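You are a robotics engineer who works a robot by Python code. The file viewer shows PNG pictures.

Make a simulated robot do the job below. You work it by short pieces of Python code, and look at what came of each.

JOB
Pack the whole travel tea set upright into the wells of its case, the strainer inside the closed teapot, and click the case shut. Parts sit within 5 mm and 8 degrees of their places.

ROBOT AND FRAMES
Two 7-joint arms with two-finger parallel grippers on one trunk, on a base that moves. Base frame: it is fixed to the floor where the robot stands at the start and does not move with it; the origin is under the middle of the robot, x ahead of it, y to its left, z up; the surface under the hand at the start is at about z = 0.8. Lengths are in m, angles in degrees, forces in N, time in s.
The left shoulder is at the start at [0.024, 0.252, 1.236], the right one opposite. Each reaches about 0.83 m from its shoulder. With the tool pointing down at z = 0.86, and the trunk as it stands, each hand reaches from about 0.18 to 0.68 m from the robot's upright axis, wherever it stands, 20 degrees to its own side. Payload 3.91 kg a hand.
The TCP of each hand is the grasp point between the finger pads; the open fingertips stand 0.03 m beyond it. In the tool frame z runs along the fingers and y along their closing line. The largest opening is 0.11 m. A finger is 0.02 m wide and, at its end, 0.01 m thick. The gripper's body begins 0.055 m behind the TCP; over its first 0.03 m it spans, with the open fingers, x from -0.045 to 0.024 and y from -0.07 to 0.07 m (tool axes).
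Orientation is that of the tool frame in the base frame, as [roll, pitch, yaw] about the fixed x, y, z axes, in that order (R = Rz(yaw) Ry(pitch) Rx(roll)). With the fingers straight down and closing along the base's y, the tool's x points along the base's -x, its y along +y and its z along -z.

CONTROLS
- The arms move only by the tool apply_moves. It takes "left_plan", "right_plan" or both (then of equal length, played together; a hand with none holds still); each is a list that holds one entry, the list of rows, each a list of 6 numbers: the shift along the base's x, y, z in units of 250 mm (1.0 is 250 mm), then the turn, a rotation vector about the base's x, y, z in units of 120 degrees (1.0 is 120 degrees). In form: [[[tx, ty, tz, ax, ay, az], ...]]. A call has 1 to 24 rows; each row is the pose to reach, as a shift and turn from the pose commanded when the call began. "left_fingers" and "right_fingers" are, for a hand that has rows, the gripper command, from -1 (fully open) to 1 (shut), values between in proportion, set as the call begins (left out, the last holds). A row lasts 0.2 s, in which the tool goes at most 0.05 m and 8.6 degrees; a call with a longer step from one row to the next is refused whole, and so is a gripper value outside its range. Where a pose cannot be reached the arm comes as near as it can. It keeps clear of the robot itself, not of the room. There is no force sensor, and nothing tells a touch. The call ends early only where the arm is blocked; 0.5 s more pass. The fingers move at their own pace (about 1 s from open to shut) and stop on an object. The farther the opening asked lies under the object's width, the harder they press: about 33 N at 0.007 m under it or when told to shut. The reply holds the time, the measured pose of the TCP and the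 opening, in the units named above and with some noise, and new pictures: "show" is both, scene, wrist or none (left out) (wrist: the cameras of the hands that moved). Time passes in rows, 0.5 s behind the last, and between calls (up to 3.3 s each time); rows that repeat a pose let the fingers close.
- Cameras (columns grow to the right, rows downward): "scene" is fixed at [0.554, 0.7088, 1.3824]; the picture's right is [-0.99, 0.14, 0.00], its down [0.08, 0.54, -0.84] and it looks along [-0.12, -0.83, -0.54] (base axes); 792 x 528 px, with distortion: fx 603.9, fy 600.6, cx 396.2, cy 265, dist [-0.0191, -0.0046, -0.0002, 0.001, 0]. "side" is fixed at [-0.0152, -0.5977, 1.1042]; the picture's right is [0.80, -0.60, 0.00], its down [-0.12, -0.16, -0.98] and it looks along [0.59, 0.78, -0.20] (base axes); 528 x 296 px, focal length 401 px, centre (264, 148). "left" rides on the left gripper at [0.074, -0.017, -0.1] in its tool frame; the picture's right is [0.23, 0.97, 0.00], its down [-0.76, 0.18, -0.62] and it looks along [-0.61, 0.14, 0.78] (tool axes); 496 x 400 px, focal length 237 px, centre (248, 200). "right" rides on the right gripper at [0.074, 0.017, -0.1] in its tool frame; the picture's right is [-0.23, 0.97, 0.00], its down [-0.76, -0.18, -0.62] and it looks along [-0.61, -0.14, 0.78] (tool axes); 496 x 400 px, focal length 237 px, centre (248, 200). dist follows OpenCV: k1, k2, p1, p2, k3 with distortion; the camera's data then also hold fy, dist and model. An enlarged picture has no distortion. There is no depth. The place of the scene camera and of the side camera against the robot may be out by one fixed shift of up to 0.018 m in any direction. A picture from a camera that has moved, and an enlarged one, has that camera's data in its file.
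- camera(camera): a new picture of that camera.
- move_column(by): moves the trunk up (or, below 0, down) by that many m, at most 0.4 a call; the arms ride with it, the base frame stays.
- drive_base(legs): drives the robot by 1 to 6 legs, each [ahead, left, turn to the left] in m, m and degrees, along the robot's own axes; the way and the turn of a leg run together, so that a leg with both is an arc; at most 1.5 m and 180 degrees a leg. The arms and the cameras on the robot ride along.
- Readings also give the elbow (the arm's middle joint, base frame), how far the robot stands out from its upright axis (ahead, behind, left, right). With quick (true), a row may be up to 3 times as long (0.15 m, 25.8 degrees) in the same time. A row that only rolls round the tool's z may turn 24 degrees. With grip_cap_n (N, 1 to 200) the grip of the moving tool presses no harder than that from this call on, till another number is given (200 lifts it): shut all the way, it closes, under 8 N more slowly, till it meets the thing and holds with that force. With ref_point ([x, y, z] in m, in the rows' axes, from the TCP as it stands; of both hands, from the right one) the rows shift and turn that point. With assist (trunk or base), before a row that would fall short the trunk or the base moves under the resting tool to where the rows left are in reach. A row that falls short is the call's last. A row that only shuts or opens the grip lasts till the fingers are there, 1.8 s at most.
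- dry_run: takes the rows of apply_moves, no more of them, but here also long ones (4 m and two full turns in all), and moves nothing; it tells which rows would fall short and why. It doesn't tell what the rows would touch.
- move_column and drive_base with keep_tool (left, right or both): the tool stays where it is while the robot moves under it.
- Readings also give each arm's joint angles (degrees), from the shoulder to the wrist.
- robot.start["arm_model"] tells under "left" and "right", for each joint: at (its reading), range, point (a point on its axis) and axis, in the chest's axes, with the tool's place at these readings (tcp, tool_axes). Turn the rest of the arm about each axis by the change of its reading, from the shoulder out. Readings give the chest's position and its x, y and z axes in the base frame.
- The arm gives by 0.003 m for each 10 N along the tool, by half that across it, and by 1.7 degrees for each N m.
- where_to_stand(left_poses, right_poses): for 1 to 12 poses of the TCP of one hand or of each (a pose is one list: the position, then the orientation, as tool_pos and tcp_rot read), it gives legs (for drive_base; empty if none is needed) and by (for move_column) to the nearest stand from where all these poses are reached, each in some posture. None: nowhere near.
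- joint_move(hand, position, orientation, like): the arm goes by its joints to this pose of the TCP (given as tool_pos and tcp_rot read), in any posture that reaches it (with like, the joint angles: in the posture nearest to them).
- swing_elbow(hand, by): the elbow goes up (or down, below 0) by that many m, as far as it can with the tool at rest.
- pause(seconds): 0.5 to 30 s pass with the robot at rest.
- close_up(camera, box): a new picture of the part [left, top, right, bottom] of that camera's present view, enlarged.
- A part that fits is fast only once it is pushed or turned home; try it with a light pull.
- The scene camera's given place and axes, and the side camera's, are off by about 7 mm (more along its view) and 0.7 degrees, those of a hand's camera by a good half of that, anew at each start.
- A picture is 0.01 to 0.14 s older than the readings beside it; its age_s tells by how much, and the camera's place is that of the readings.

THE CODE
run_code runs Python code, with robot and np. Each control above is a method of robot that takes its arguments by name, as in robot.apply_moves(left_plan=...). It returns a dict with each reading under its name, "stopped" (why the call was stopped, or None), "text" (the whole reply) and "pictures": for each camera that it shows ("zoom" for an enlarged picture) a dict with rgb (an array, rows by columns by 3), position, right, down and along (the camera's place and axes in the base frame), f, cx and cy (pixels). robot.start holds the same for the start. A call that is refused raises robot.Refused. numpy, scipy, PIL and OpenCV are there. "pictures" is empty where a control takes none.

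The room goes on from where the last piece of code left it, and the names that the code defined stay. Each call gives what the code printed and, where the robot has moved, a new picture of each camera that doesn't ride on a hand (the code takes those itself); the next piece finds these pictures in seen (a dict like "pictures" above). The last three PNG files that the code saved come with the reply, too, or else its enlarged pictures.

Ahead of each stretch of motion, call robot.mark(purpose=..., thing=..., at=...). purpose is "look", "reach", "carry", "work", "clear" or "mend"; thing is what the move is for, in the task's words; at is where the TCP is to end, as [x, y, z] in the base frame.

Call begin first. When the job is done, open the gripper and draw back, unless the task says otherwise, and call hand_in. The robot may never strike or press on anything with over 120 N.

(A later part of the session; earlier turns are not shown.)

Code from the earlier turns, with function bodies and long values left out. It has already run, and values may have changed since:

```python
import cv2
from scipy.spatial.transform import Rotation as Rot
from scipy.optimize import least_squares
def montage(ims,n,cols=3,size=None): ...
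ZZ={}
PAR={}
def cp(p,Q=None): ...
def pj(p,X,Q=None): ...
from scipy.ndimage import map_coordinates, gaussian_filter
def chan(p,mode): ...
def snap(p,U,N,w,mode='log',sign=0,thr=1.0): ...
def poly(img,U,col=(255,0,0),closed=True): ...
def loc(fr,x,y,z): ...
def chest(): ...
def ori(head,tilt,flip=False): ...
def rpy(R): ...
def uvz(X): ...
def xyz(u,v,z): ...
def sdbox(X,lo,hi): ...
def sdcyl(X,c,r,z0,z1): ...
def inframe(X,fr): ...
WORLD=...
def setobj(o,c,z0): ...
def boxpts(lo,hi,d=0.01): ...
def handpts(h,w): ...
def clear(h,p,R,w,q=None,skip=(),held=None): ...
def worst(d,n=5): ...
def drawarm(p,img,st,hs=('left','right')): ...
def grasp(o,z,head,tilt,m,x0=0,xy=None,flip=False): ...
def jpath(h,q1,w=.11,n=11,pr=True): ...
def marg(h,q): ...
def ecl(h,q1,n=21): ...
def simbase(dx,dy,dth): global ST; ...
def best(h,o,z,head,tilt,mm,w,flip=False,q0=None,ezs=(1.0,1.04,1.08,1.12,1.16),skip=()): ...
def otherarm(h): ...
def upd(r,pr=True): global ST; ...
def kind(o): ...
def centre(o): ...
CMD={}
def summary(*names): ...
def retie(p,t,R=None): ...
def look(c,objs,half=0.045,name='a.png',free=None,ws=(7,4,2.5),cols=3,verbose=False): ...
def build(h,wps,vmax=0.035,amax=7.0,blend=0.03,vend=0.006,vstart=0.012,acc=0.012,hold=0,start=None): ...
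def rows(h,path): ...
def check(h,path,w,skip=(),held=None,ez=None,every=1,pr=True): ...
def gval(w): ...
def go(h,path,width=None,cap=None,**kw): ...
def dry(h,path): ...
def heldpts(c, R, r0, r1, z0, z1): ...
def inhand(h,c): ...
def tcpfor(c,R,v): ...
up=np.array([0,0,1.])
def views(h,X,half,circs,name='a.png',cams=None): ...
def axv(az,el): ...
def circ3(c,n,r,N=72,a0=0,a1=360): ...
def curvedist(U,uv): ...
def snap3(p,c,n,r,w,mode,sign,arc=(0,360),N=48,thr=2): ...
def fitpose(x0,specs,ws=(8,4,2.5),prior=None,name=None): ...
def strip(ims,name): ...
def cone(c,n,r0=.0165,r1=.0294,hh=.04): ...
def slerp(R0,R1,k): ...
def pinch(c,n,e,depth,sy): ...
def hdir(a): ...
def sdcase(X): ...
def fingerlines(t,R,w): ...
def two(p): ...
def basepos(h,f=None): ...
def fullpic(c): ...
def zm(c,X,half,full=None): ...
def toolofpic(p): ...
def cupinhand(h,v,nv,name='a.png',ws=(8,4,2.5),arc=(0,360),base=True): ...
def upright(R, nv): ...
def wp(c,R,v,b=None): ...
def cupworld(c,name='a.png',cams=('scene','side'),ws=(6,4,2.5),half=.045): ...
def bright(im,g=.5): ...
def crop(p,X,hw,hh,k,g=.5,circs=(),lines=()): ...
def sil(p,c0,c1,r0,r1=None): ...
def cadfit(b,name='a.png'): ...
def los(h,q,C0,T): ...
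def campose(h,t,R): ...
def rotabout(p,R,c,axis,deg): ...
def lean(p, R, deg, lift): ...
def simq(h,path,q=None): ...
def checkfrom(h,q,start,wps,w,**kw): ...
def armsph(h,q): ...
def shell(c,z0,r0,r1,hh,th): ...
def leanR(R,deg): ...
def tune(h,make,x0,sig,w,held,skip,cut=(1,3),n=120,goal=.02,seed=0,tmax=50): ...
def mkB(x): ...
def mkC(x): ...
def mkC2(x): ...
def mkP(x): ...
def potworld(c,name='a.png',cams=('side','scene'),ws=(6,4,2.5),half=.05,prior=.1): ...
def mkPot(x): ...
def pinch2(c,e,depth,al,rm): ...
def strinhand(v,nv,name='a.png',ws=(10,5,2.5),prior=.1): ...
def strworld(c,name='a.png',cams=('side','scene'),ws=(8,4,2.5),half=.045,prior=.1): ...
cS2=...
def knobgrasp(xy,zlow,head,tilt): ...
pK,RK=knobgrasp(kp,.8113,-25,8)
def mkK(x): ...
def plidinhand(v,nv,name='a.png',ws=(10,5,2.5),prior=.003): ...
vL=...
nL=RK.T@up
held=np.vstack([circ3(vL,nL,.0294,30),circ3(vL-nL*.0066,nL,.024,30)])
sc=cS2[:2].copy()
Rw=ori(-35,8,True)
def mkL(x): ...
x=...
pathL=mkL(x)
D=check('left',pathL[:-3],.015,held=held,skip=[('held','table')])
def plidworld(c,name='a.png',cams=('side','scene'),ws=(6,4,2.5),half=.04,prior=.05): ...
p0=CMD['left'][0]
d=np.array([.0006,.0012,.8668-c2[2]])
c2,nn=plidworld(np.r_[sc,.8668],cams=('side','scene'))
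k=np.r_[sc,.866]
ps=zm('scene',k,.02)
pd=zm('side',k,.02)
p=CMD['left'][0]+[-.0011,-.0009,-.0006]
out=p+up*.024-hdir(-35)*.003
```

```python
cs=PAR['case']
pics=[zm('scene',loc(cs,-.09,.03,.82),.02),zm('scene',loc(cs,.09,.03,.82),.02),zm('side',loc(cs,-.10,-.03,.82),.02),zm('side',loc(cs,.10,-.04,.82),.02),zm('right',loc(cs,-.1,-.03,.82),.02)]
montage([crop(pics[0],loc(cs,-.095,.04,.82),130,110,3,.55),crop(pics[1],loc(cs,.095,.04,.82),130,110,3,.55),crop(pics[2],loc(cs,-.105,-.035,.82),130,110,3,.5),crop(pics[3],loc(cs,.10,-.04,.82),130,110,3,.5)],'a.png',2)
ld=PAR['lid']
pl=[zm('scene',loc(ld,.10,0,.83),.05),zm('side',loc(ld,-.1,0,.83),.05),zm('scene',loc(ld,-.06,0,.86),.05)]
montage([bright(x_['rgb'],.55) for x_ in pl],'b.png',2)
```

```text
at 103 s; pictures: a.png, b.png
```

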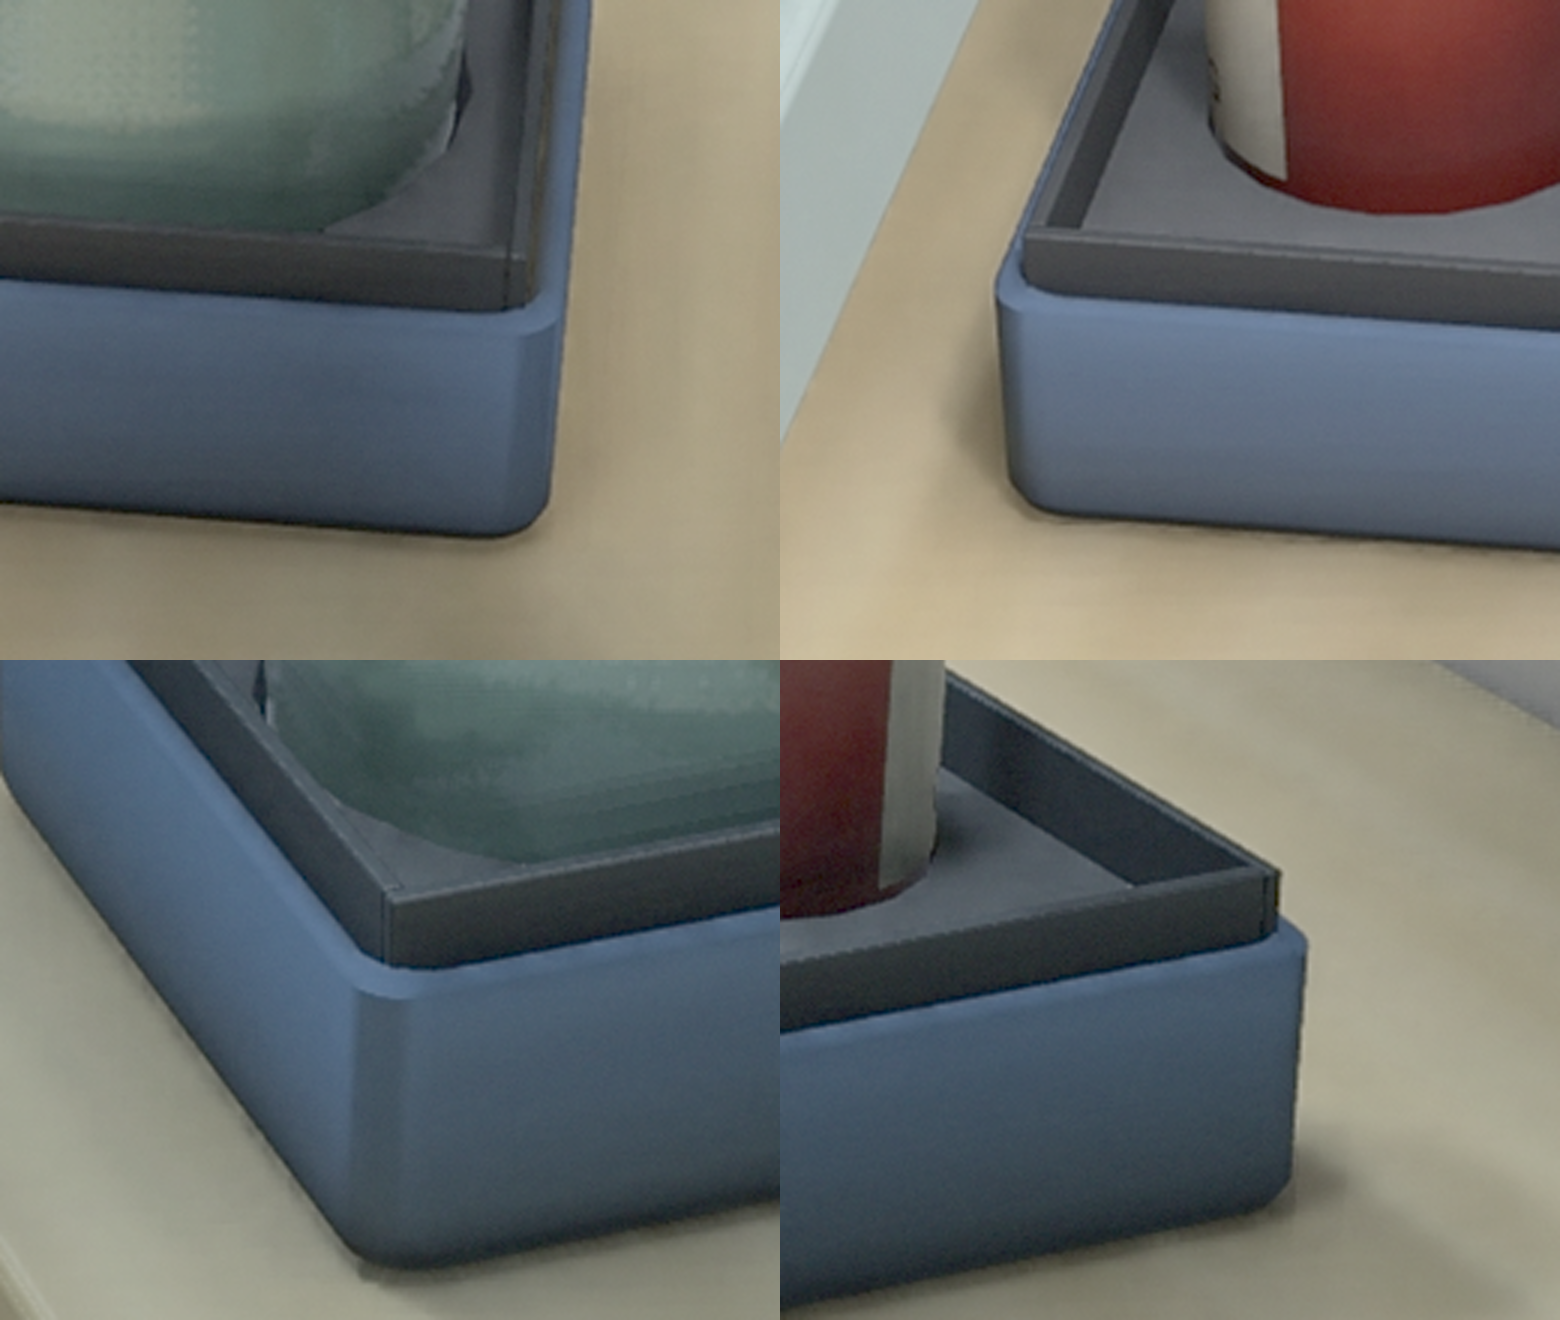

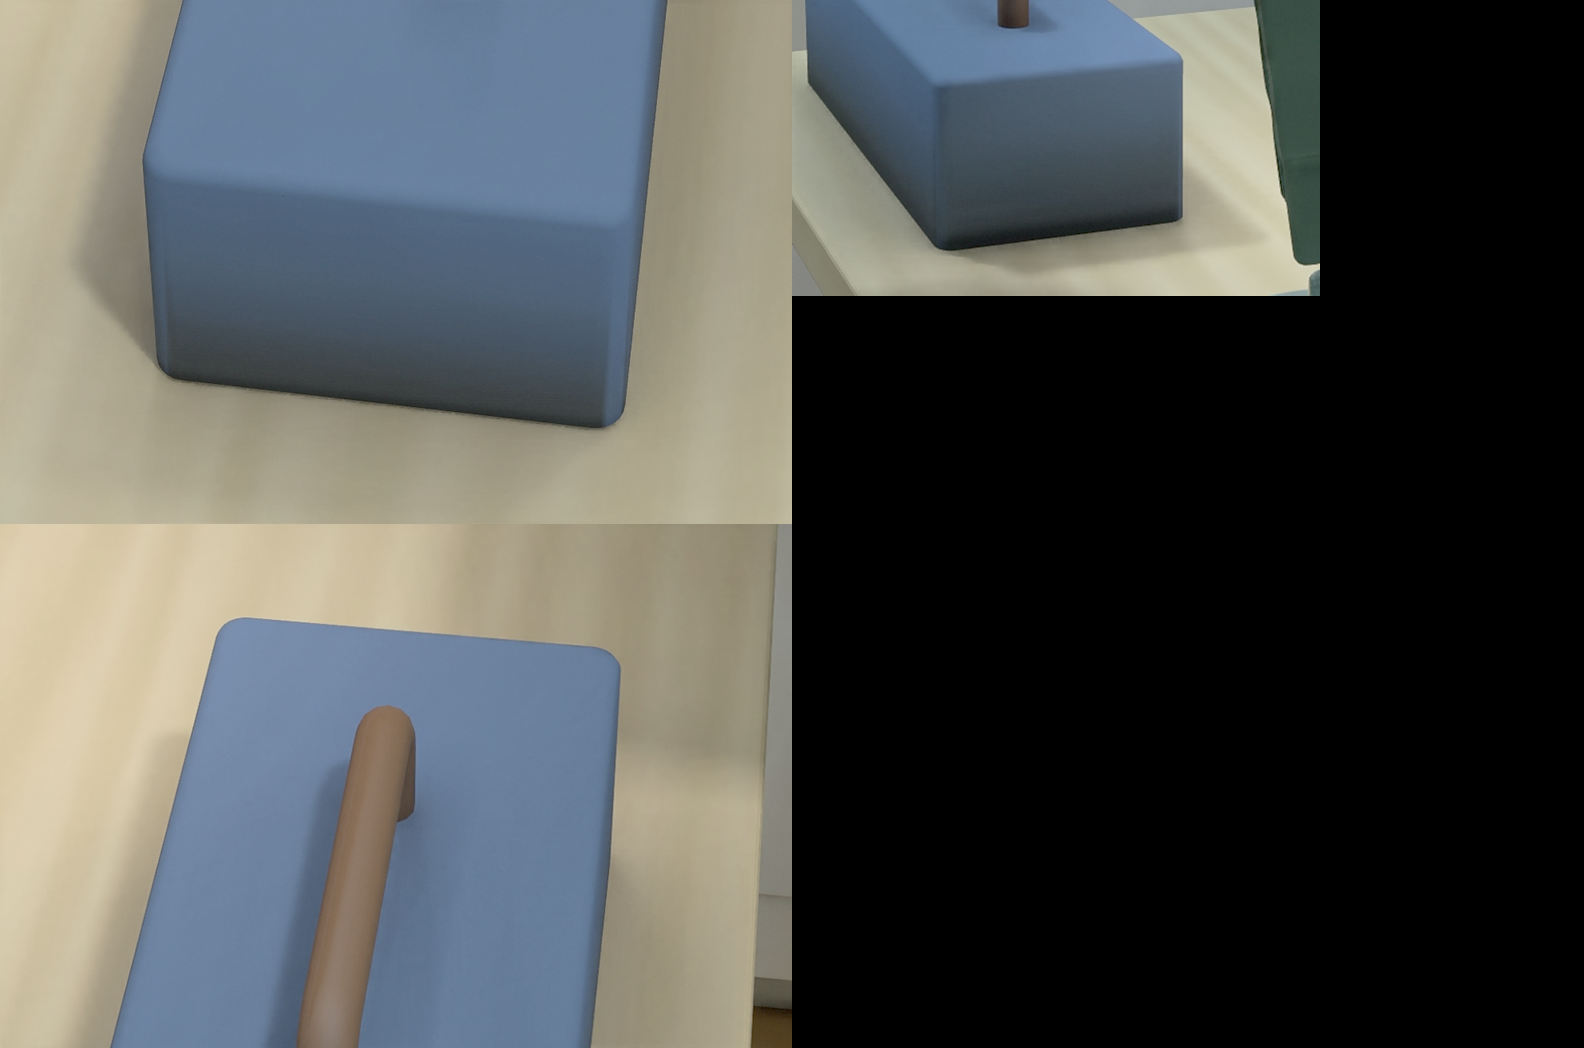

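```python
def boxedges(A,B,H,r):
    V=np.array([[sx*(A-r),sy*(B-r),z] for sx in(-1,1) for sy in(-1,1) for z in(r,H-r)])
    E=[(i,j) for i in range(8) for j in range(i+1,8) if (np.abs(V[i]-V[j])>1e-9).sum()==1];return V,np.array(E)
def boxres(p,uv,c,R,dims):
    q=cp(p);d=np.c_[(uv[:,0]-q['cx'])/q['f'],(uv[:,1]-q['cy'])/q['f'],np.ones(len(uv))]@q['_B'];d/=np.linalg.norm(d,axis=1)[:,None]
    V,E=boxedges(*dims);V=c+V@R.T-q['position']
    # support-function form: distance of the ray to the outline of the inner box, in the plane across the ray
    a=V[E[:,0]][None]-(d@V[E[:,0]].T)[...,None]*d[:,None];b=V[E[:,1]][None]-(d@V[E[:,1]].T)[...,None]*d[:,None]
    e=b-a;t=np.clip(-(a*e).sum(2)/(e*e).sum(2),0,1);D=np.linalg.norm(a+t[...,None]*e,axis=2).min(1)
    return (D-dims[3])*q['f']/np.linalg.norm(V.mean(0))
SPH=np.array([axv(a,b) for a in np.radians(np.arange(0,360,10)) for b in np.radians(np.arange(-80,81,10))])
def outline(p,c,R,dims,step=7):
    V,E=boxedges(*dims);U=pj(p,(c+V@R.T)[:,None].repeat(len(SPH),1).reshape(-1,3)+np.tile(SPH*dims[3],(8,1)))
    Hh=cv2.convexHull(U.astype(np.float32))[:,0].astype(float);Hh=np.vstack([Hh,Hh[:1]]);s=np.r_[0,np.cumsum(np.linalg.norm(np.diff(Hh,axis=0),axis=1))]
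    at=lambda t:np.c_[np.interp(t%s[-1],s,Hh[:,0]),np.interp(t%s[-1],s,Hh[:,1])]
    t=np.arange(0,s[-1],step);U=at(t);T=at(t+2)-at(t-2);N=np.c_[T[:,1],-T[:,0]];N/=np.linalg.norm(N,axis=1)[:,None];N*=np.sign(((U-U.mean(0))*N).sum(1))[:,None]
    return U,N,Hh
def boxsnap(p,c,R,dims,w,outmin=25):
    U,N,_=outline(p,c,R,dims);H,W=p['rgb'].shape[:2];bl=chan(p,'blue')[...,0];lum=p['rgb'].mean(2)
    ok=(U[:,0]>w+8)&(U[:,0]<W-w-8)&(U[:,1]>w+8)&(U[:,1]<H-w-8);U,N=U[ok],N[ok]
    g=lambda I,Q:I[Q[:,1].astype(int),Q[:,0].astype(int)]
    ok=(g(bl,U-N*(w+4))>12)&(g(bl,U+N*(w+4))<3)&(g(lum,U+N*(w+4))>outmin)
    return snap(p,U[ok]-.5,N[ok],w,'lin',1,2) if ok.any() else np.zeros((0,2))
_chan=chan
def chan(p,mode):
    if mode=='lin':
        if '_clin' not in p: p['_clin']=gaussian_filter(p['rgb'][...,0].astype(float),.8)[...,None]
        return p['_clin']
    return _chan(p,mode)
def Rz(a): return Rot.from_euler('z',a).as_matrix()
def fitbox(ps,x0,dec,sig,ws=(8,4,2.5),name=None,extra=None):
    x0=np.array(x0,float);sig=np.array(sig);x=x0.copy()
    for w in ws:
        E=[boxsnap(p,*dec(x),w) for p in ps]
        f=lambda x:np.concatenate([boxres(p,e,*dec(x)) for p,e in zip(ps,E) if len(e)]+[(x-x0)/sig]+([extra(x)] if extra else []))
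        s=least_squares(f,x,loss='cauchy',f_scale=max(.6,w/4),x_scale=sig);x=s.x
    sd=np.sqrt(np.diag(np.linalg.pinv(s.jac.T@s.jac)))
    if name:
        ims=[]
        for p,e in zip(ps,E):
            im=bright(p['rgb'],.7);poly(im,outline(p,*dec(x))[2],(255,0,255))
            if len(e):
              for (u,v),r in zip(e,np.abs(boxres(p,e,*dec(x)))): cv2.circle(im,(int((u-.5)*16),int((v-.5)*16)),24,(255,255,0) if r<1 else (255,0,0),-1,cv2.LINE_AA,4)
            ims.append(im)
        montage(ims,name,2)
    return x,sd
ZZ['right','case']['view']='v_0right';ZZ['left','lid']['view']='v_0left';ZZ['right','lid']['view']='v_0right'
nowcase=[zm('scene',loc(cs,0,0,.82),.085),zm('side',loc(cs,-.01,0,.82),.075)]
decB=lambda x:(np.array([x[0],x[1],.8]),Rz(x[2]),x[3:7])
xb,sd=fitbox(nowcase+pics[:4],[*cs,.111,.0465,.026,.004],decB,[.003,.003,.02,.003,.003,.002,.001],name='a.png');print('base',(xb*1000).round(2),np.degrees(xb[2]).round(2),(sd*1000).round(2))
xb0,sd=fitbox([ZZ['scene','case'],ZZ['side','case'],ZZ['right','case']],xb,decB,[.003,.003,.02,.003,.003,.002,.001]);print('base at start',(xb0*1000).round(2),np.degrees(xb0[2]).round(2))
xl,sd=fitbox(pl+[ZZ['left','lid'],ZZ['right','lid'],ZZ['side','lid']],[*ld,.111,.0465,.0635,.004],decB,[.003,.003,.02,.003,.003,.002,.001],name='b.png');print('lid',(xl*1000).round(2),np.degrees(xl[2]).round(2),(sd*1000).round(2))
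```

```text
base [ 424.41 -179.1  -276.5   111.28   47.94   26.98    3.4 ] -15.84 [0.06 0.13 0.65 0.05 0.19 0.32 0.18]
base at start [ 424.49 -177.7  -278.04  110.94   46.4    31.43    3.18] -15.93
lid [ 473.94  192.13 1292.12  110.2    46.72   63.28    2.55] 74.03 [0.04 0.16 0.26 0.17 0.04 0.18 0.33]
at 103 s; pictures: a.png, b.png
```

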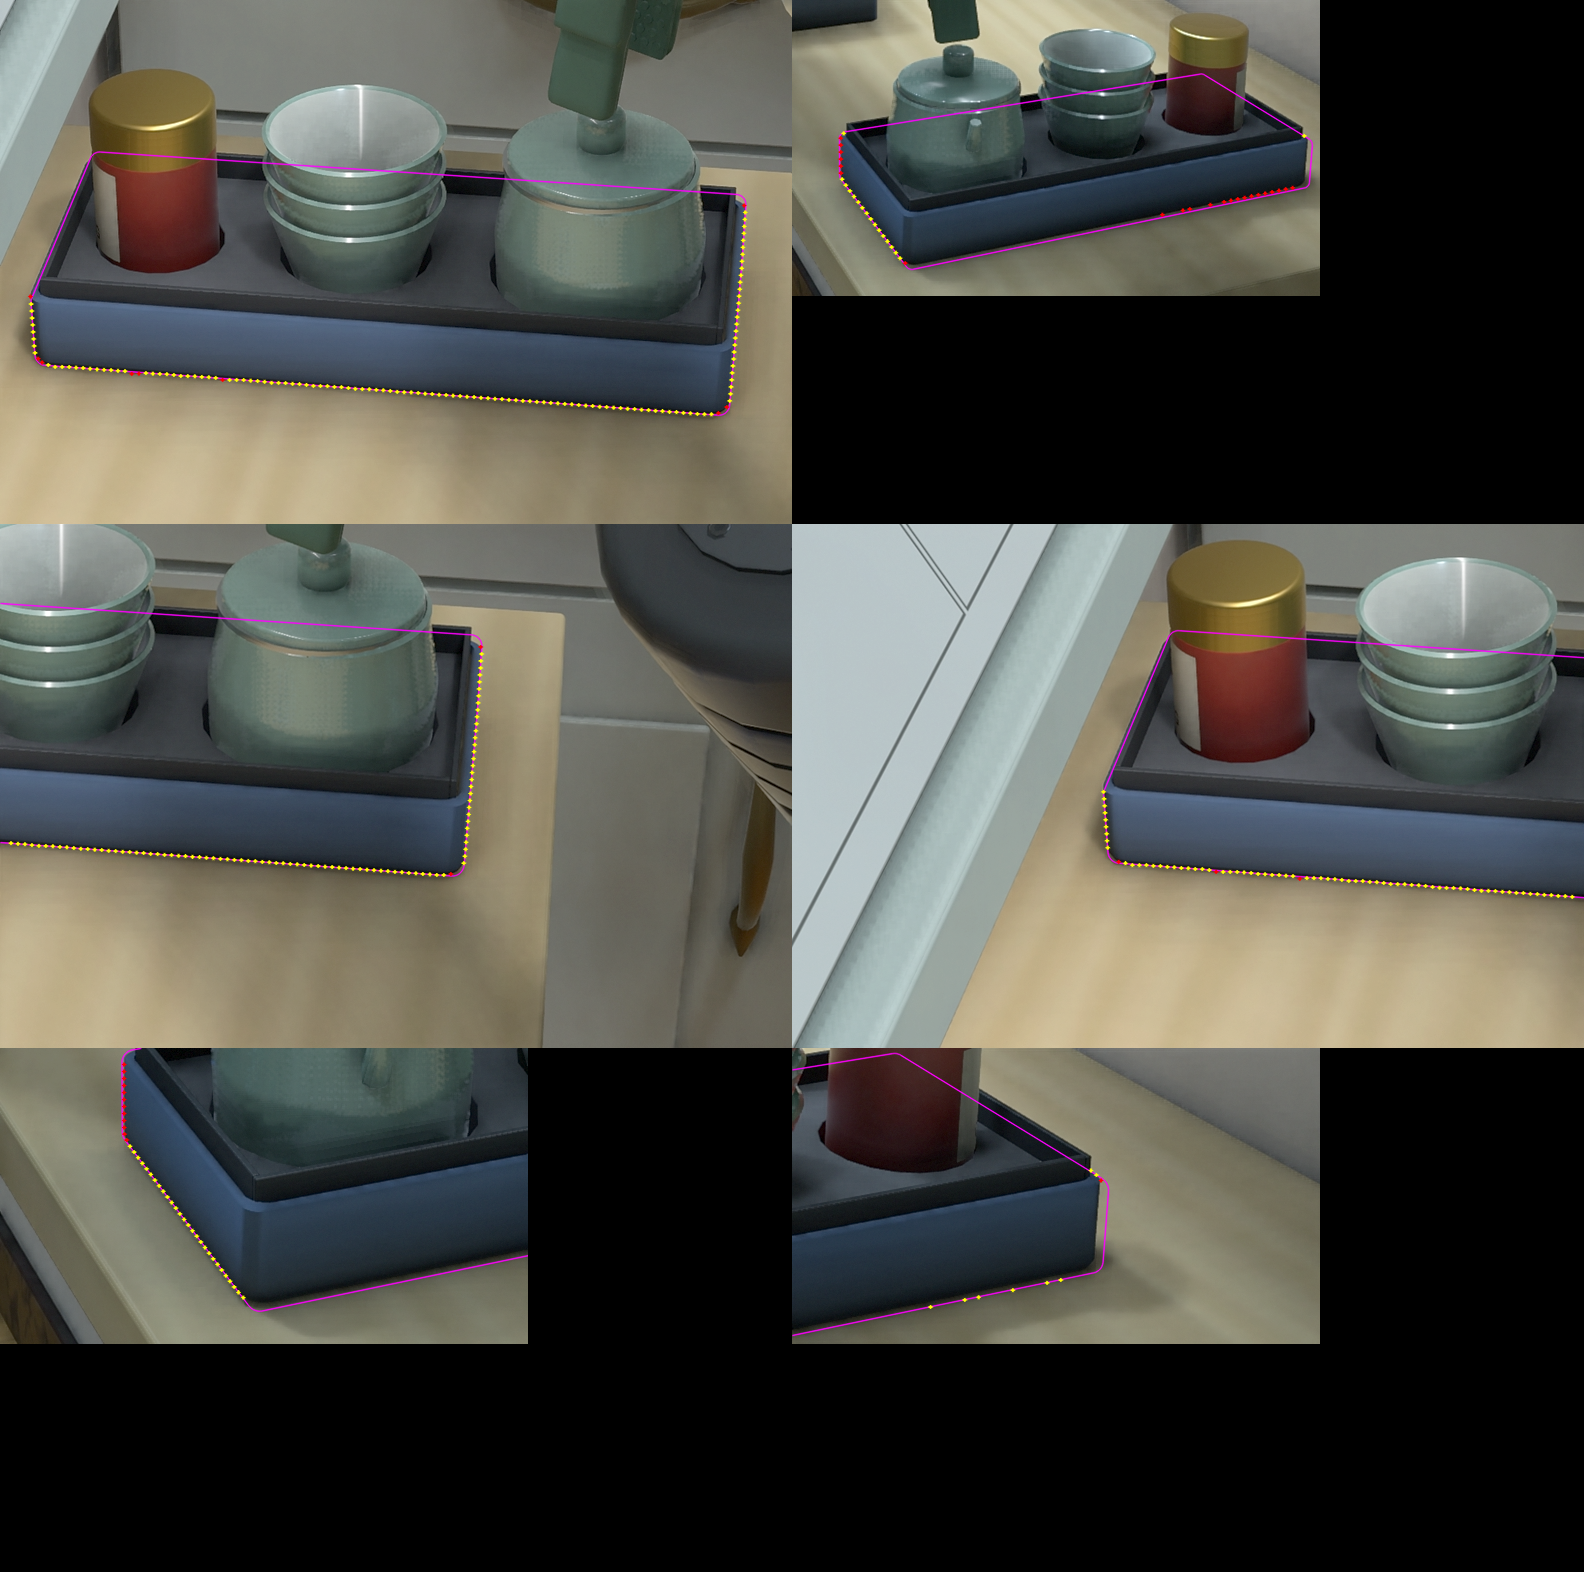

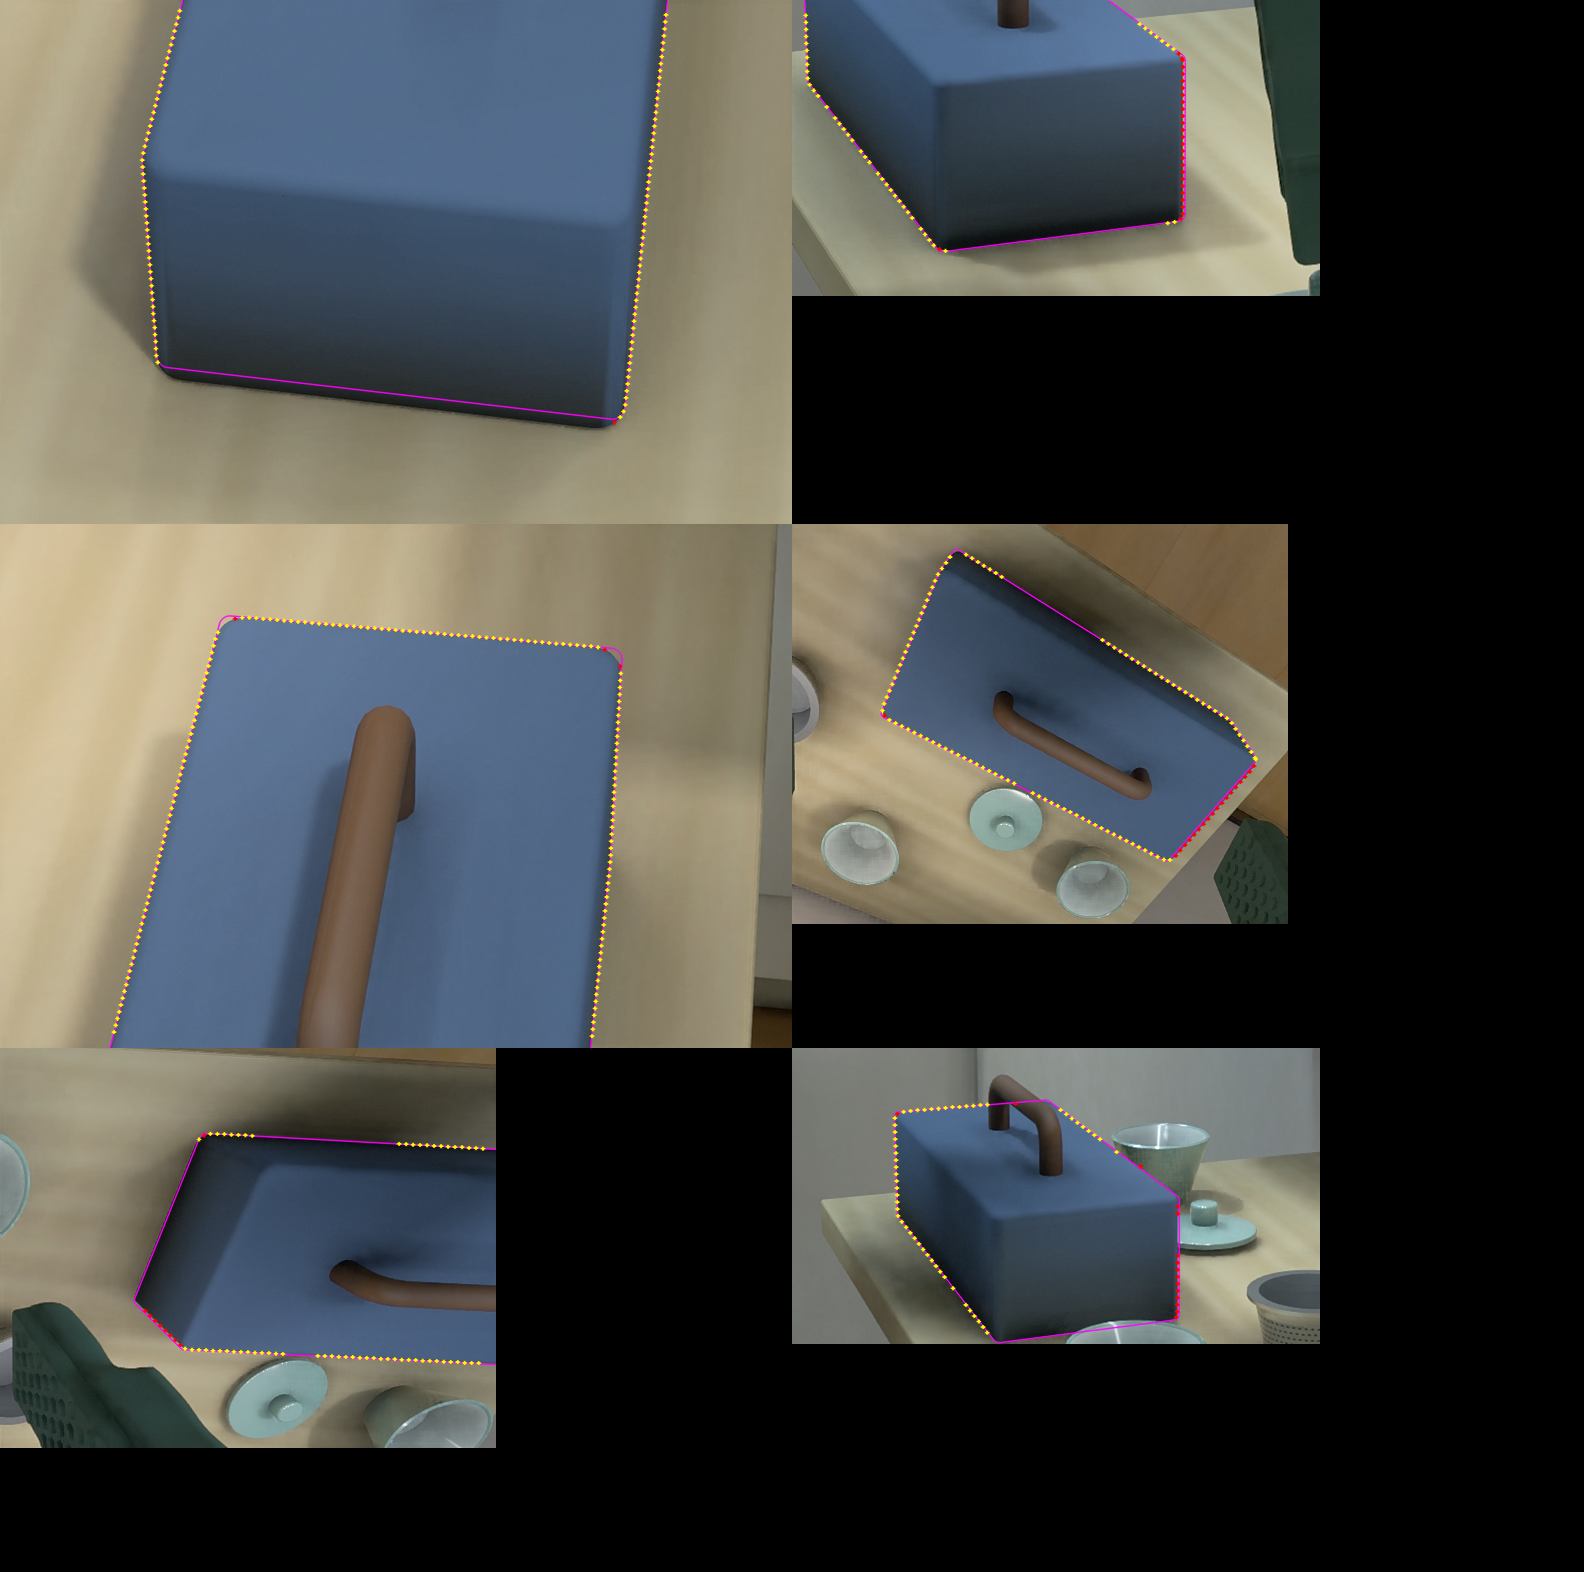

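```python
import time, inspect
import dis
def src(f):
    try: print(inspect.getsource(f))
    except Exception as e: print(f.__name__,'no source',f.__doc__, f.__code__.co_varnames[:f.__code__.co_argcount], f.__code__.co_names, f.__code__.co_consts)
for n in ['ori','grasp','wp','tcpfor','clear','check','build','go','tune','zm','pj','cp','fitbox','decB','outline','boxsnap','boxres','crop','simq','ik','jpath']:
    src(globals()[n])
ps=fullpic('scene'); pd=fullpic('side')
from PIL import Image
Image.fromarray(ps['rgb']).resize((1584,1056),Image.LANCZOS).save('a.png')
Image.fromarray(pd['rgb']).resize((1584,888),Image.LANCZOS).save('b.png')
```

```text
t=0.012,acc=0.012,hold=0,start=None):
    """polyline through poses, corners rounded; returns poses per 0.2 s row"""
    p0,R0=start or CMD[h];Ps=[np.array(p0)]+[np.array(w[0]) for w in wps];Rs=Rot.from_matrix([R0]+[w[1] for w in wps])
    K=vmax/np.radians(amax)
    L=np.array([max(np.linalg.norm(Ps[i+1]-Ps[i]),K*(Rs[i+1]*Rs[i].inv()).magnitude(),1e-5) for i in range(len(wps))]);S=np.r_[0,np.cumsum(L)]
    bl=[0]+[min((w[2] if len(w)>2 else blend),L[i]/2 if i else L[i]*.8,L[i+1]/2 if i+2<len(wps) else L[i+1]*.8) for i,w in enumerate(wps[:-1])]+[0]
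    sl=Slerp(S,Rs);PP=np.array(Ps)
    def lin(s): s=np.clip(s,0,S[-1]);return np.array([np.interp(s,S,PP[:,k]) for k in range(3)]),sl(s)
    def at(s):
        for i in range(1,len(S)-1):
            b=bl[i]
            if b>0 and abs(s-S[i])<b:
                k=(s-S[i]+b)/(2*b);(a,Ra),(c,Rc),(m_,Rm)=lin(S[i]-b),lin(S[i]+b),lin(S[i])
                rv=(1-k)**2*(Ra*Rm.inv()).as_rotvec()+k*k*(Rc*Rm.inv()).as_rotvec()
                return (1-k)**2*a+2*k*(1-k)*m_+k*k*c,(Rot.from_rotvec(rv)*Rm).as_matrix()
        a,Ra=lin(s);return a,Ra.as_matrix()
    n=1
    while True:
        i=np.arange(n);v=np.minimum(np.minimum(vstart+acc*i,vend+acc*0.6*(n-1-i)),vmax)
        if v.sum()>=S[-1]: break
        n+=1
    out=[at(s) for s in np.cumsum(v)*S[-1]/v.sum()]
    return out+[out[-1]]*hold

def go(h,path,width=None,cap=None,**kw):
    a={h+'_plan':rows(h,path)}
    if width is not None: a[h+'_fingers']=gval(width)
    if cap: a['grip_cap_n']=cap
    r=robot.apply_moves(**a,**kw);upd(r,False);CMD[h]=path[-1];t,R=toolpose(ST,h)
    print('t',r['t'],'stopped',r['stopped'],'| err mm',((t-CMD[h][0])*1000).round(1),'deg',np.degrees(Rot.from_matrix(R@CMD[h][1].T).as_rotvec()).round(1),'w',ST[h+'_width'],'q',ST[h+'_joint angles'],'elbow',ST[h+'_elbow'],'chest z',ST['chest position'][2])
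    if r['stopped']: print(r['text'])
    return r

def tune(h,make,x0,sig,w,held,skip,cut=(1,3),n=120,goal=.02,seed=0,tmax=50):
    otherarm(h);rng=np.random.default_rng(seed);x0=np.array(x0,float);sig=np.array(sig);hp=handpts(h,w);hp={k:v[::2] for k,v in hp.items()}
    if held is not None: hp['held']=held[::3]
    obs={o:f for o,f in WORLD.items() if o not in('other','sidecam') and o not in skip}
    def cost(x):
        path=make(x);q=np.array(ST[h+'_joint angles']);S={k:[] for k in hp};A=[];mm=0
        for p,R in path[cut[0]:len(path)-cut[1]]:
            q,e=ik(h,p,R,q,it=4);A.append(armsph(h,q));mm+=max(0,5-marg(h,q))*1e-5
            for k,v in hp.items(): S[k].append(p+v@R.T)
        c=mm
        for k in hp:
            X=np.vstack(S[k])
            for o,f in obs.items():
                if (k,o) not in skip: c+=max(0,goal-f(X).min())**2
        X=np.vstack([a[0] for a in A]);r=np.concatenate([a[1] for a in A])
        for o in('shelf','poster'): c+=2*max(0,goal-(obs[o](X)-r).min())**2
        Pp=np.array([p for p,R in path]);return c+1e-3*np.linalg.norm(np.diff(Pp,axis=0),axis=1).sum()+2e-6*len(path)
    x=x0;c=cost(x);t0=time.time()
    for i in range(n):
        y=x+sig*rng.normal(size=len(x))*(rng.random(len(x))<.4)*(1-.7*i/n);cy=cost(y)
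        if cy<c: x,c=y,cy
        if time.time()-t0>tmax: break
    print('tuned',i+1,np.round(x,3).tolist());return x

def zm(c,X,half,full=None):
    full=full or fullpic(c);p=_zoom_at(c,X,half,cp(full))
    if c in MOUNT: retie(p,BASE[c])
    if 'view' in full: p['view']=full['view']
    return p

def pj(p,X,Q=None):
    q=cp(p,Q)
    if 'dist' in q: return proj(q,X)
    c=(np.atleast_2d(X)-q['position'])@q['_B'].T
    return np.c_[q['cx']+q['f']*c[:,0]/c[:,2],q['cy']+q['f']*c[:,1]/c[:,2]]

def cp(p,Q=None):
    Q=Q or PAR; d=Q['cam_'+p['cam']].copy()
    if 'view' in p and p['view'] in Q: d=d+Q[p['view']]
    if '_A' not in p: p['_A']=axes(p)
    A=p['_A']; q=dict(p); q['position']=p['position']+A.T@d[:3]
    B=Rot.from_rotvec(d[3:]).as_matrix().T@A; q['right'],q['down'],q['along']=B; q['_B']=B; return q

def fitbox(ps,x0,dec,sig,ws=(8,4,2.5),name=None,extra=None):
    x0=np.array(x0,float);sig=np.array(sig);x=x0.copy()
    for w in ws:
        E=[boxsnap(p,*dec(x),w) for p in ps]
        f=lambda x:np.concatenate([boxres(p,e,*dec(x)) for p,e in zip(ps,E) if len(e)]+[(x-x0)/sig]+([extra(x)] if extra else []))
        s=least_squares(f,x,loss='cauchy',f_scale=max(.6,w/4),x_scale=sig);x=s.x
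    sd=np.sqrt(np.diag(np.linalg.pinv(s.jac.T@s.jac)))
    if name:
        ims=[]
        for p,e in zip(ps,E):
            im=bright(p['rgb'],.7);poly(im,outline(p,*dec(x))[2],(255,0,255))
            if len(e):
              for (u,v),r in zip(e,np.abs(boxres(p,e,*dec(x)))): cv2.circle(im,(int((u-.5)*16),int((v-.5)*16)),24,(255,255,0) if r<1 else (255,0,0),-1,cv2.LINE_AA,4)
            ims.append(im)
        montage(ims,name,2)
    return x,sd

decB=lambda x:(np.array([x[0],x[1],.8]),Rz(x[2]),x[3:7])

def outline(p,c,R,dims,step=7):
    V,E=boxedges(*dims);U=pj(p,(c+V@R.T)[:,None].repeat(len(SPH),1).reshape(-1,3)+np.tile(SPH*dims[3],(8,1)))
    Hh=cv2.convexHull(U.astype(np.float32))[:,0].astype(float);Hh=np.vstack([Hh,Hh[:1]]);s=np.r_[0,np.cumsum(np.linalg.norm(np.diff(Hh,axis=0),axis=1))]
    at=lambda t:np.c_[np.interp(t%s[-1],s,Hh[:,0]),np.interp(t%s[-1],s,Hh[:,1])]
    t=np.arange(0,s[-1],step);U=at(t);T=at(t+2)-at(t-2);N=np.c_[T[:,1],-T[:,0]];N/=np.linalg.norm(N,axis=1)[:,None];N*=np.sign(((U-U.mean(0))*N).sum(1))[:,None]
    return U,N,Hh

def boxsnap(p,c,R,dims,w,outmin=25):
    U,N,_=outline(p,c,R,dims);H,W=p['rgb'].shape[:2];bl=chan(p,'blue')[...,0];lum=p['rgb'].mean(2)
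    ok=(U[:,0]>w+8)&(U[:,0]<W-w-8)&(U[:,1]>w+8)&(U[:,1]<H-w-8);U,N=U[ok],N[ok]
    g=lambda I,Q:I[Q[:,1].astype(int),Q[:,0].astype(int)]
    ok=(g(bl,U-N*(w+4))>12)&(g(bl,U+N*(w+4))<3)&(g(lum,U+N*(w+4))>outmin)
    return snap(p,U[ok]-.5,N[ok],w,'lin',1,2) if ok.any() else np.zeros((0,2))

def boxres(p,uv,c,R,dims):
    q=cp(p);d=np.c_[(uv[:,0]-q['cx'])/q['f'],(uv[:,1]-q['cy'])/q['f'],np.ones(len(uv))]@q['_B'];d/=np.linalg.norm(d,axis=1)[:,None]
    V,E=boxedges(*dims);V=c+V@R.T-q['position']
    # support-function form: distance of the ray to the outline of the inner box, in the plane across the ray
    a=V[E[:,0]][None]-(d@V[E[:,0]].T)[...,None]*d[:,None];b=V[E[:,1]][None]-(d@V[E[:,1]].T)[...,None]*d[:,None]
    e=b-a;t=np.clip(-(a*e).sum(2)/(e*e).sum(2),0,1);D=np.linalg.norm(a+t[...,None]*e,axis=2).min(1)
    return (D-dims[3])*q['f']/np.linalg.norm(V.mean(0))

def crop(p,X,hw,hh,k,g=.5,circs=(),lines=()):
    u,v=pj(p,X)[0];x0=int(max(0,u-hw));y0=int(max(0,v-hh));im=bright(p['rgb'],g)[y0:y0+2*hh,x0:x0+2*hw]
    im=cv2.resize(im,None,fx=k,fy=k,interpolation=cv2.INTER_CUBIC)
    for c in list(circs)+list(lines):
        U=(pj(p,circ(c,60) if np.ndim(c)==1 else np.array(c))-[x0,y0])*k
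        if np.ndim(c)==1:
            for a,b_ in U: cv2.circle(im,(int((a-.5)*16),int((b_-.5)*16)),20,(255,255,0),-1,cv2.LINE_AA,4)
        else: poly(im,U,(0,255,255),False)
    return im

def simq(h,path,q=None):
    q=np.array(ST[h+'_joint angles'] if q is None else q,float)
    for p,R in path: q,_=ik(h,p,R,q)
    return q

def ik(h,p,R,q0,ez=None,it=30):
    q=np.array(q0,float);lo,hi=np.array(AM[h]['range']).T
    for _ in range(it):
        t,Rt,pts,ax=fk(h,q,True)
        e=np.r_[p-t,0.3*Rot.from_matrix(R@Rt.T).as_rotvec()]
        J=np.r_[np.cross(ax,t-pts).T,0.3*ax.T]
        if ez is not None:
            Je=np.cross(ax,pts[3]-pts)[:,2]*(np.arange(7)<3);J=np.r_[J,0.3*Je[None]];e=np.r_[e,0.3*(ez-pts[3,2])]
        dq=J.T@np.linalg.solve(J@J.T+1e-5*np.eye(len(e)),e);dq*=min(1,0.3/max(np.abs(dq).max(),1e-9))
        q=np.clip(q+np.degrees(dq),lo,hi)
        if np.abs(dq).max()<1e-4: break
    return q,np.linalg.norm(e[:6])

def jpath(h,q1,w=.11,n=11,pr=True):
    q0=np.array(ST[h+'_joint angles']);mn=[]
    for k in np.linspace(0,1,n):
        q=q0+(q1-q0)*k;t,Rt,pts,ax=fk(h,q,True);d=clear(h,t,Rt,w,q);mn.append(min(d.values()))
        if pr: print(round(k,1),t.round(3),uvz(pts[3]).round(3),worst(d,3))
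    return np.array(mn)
at 103 s; pictures: a.png, b.png
```

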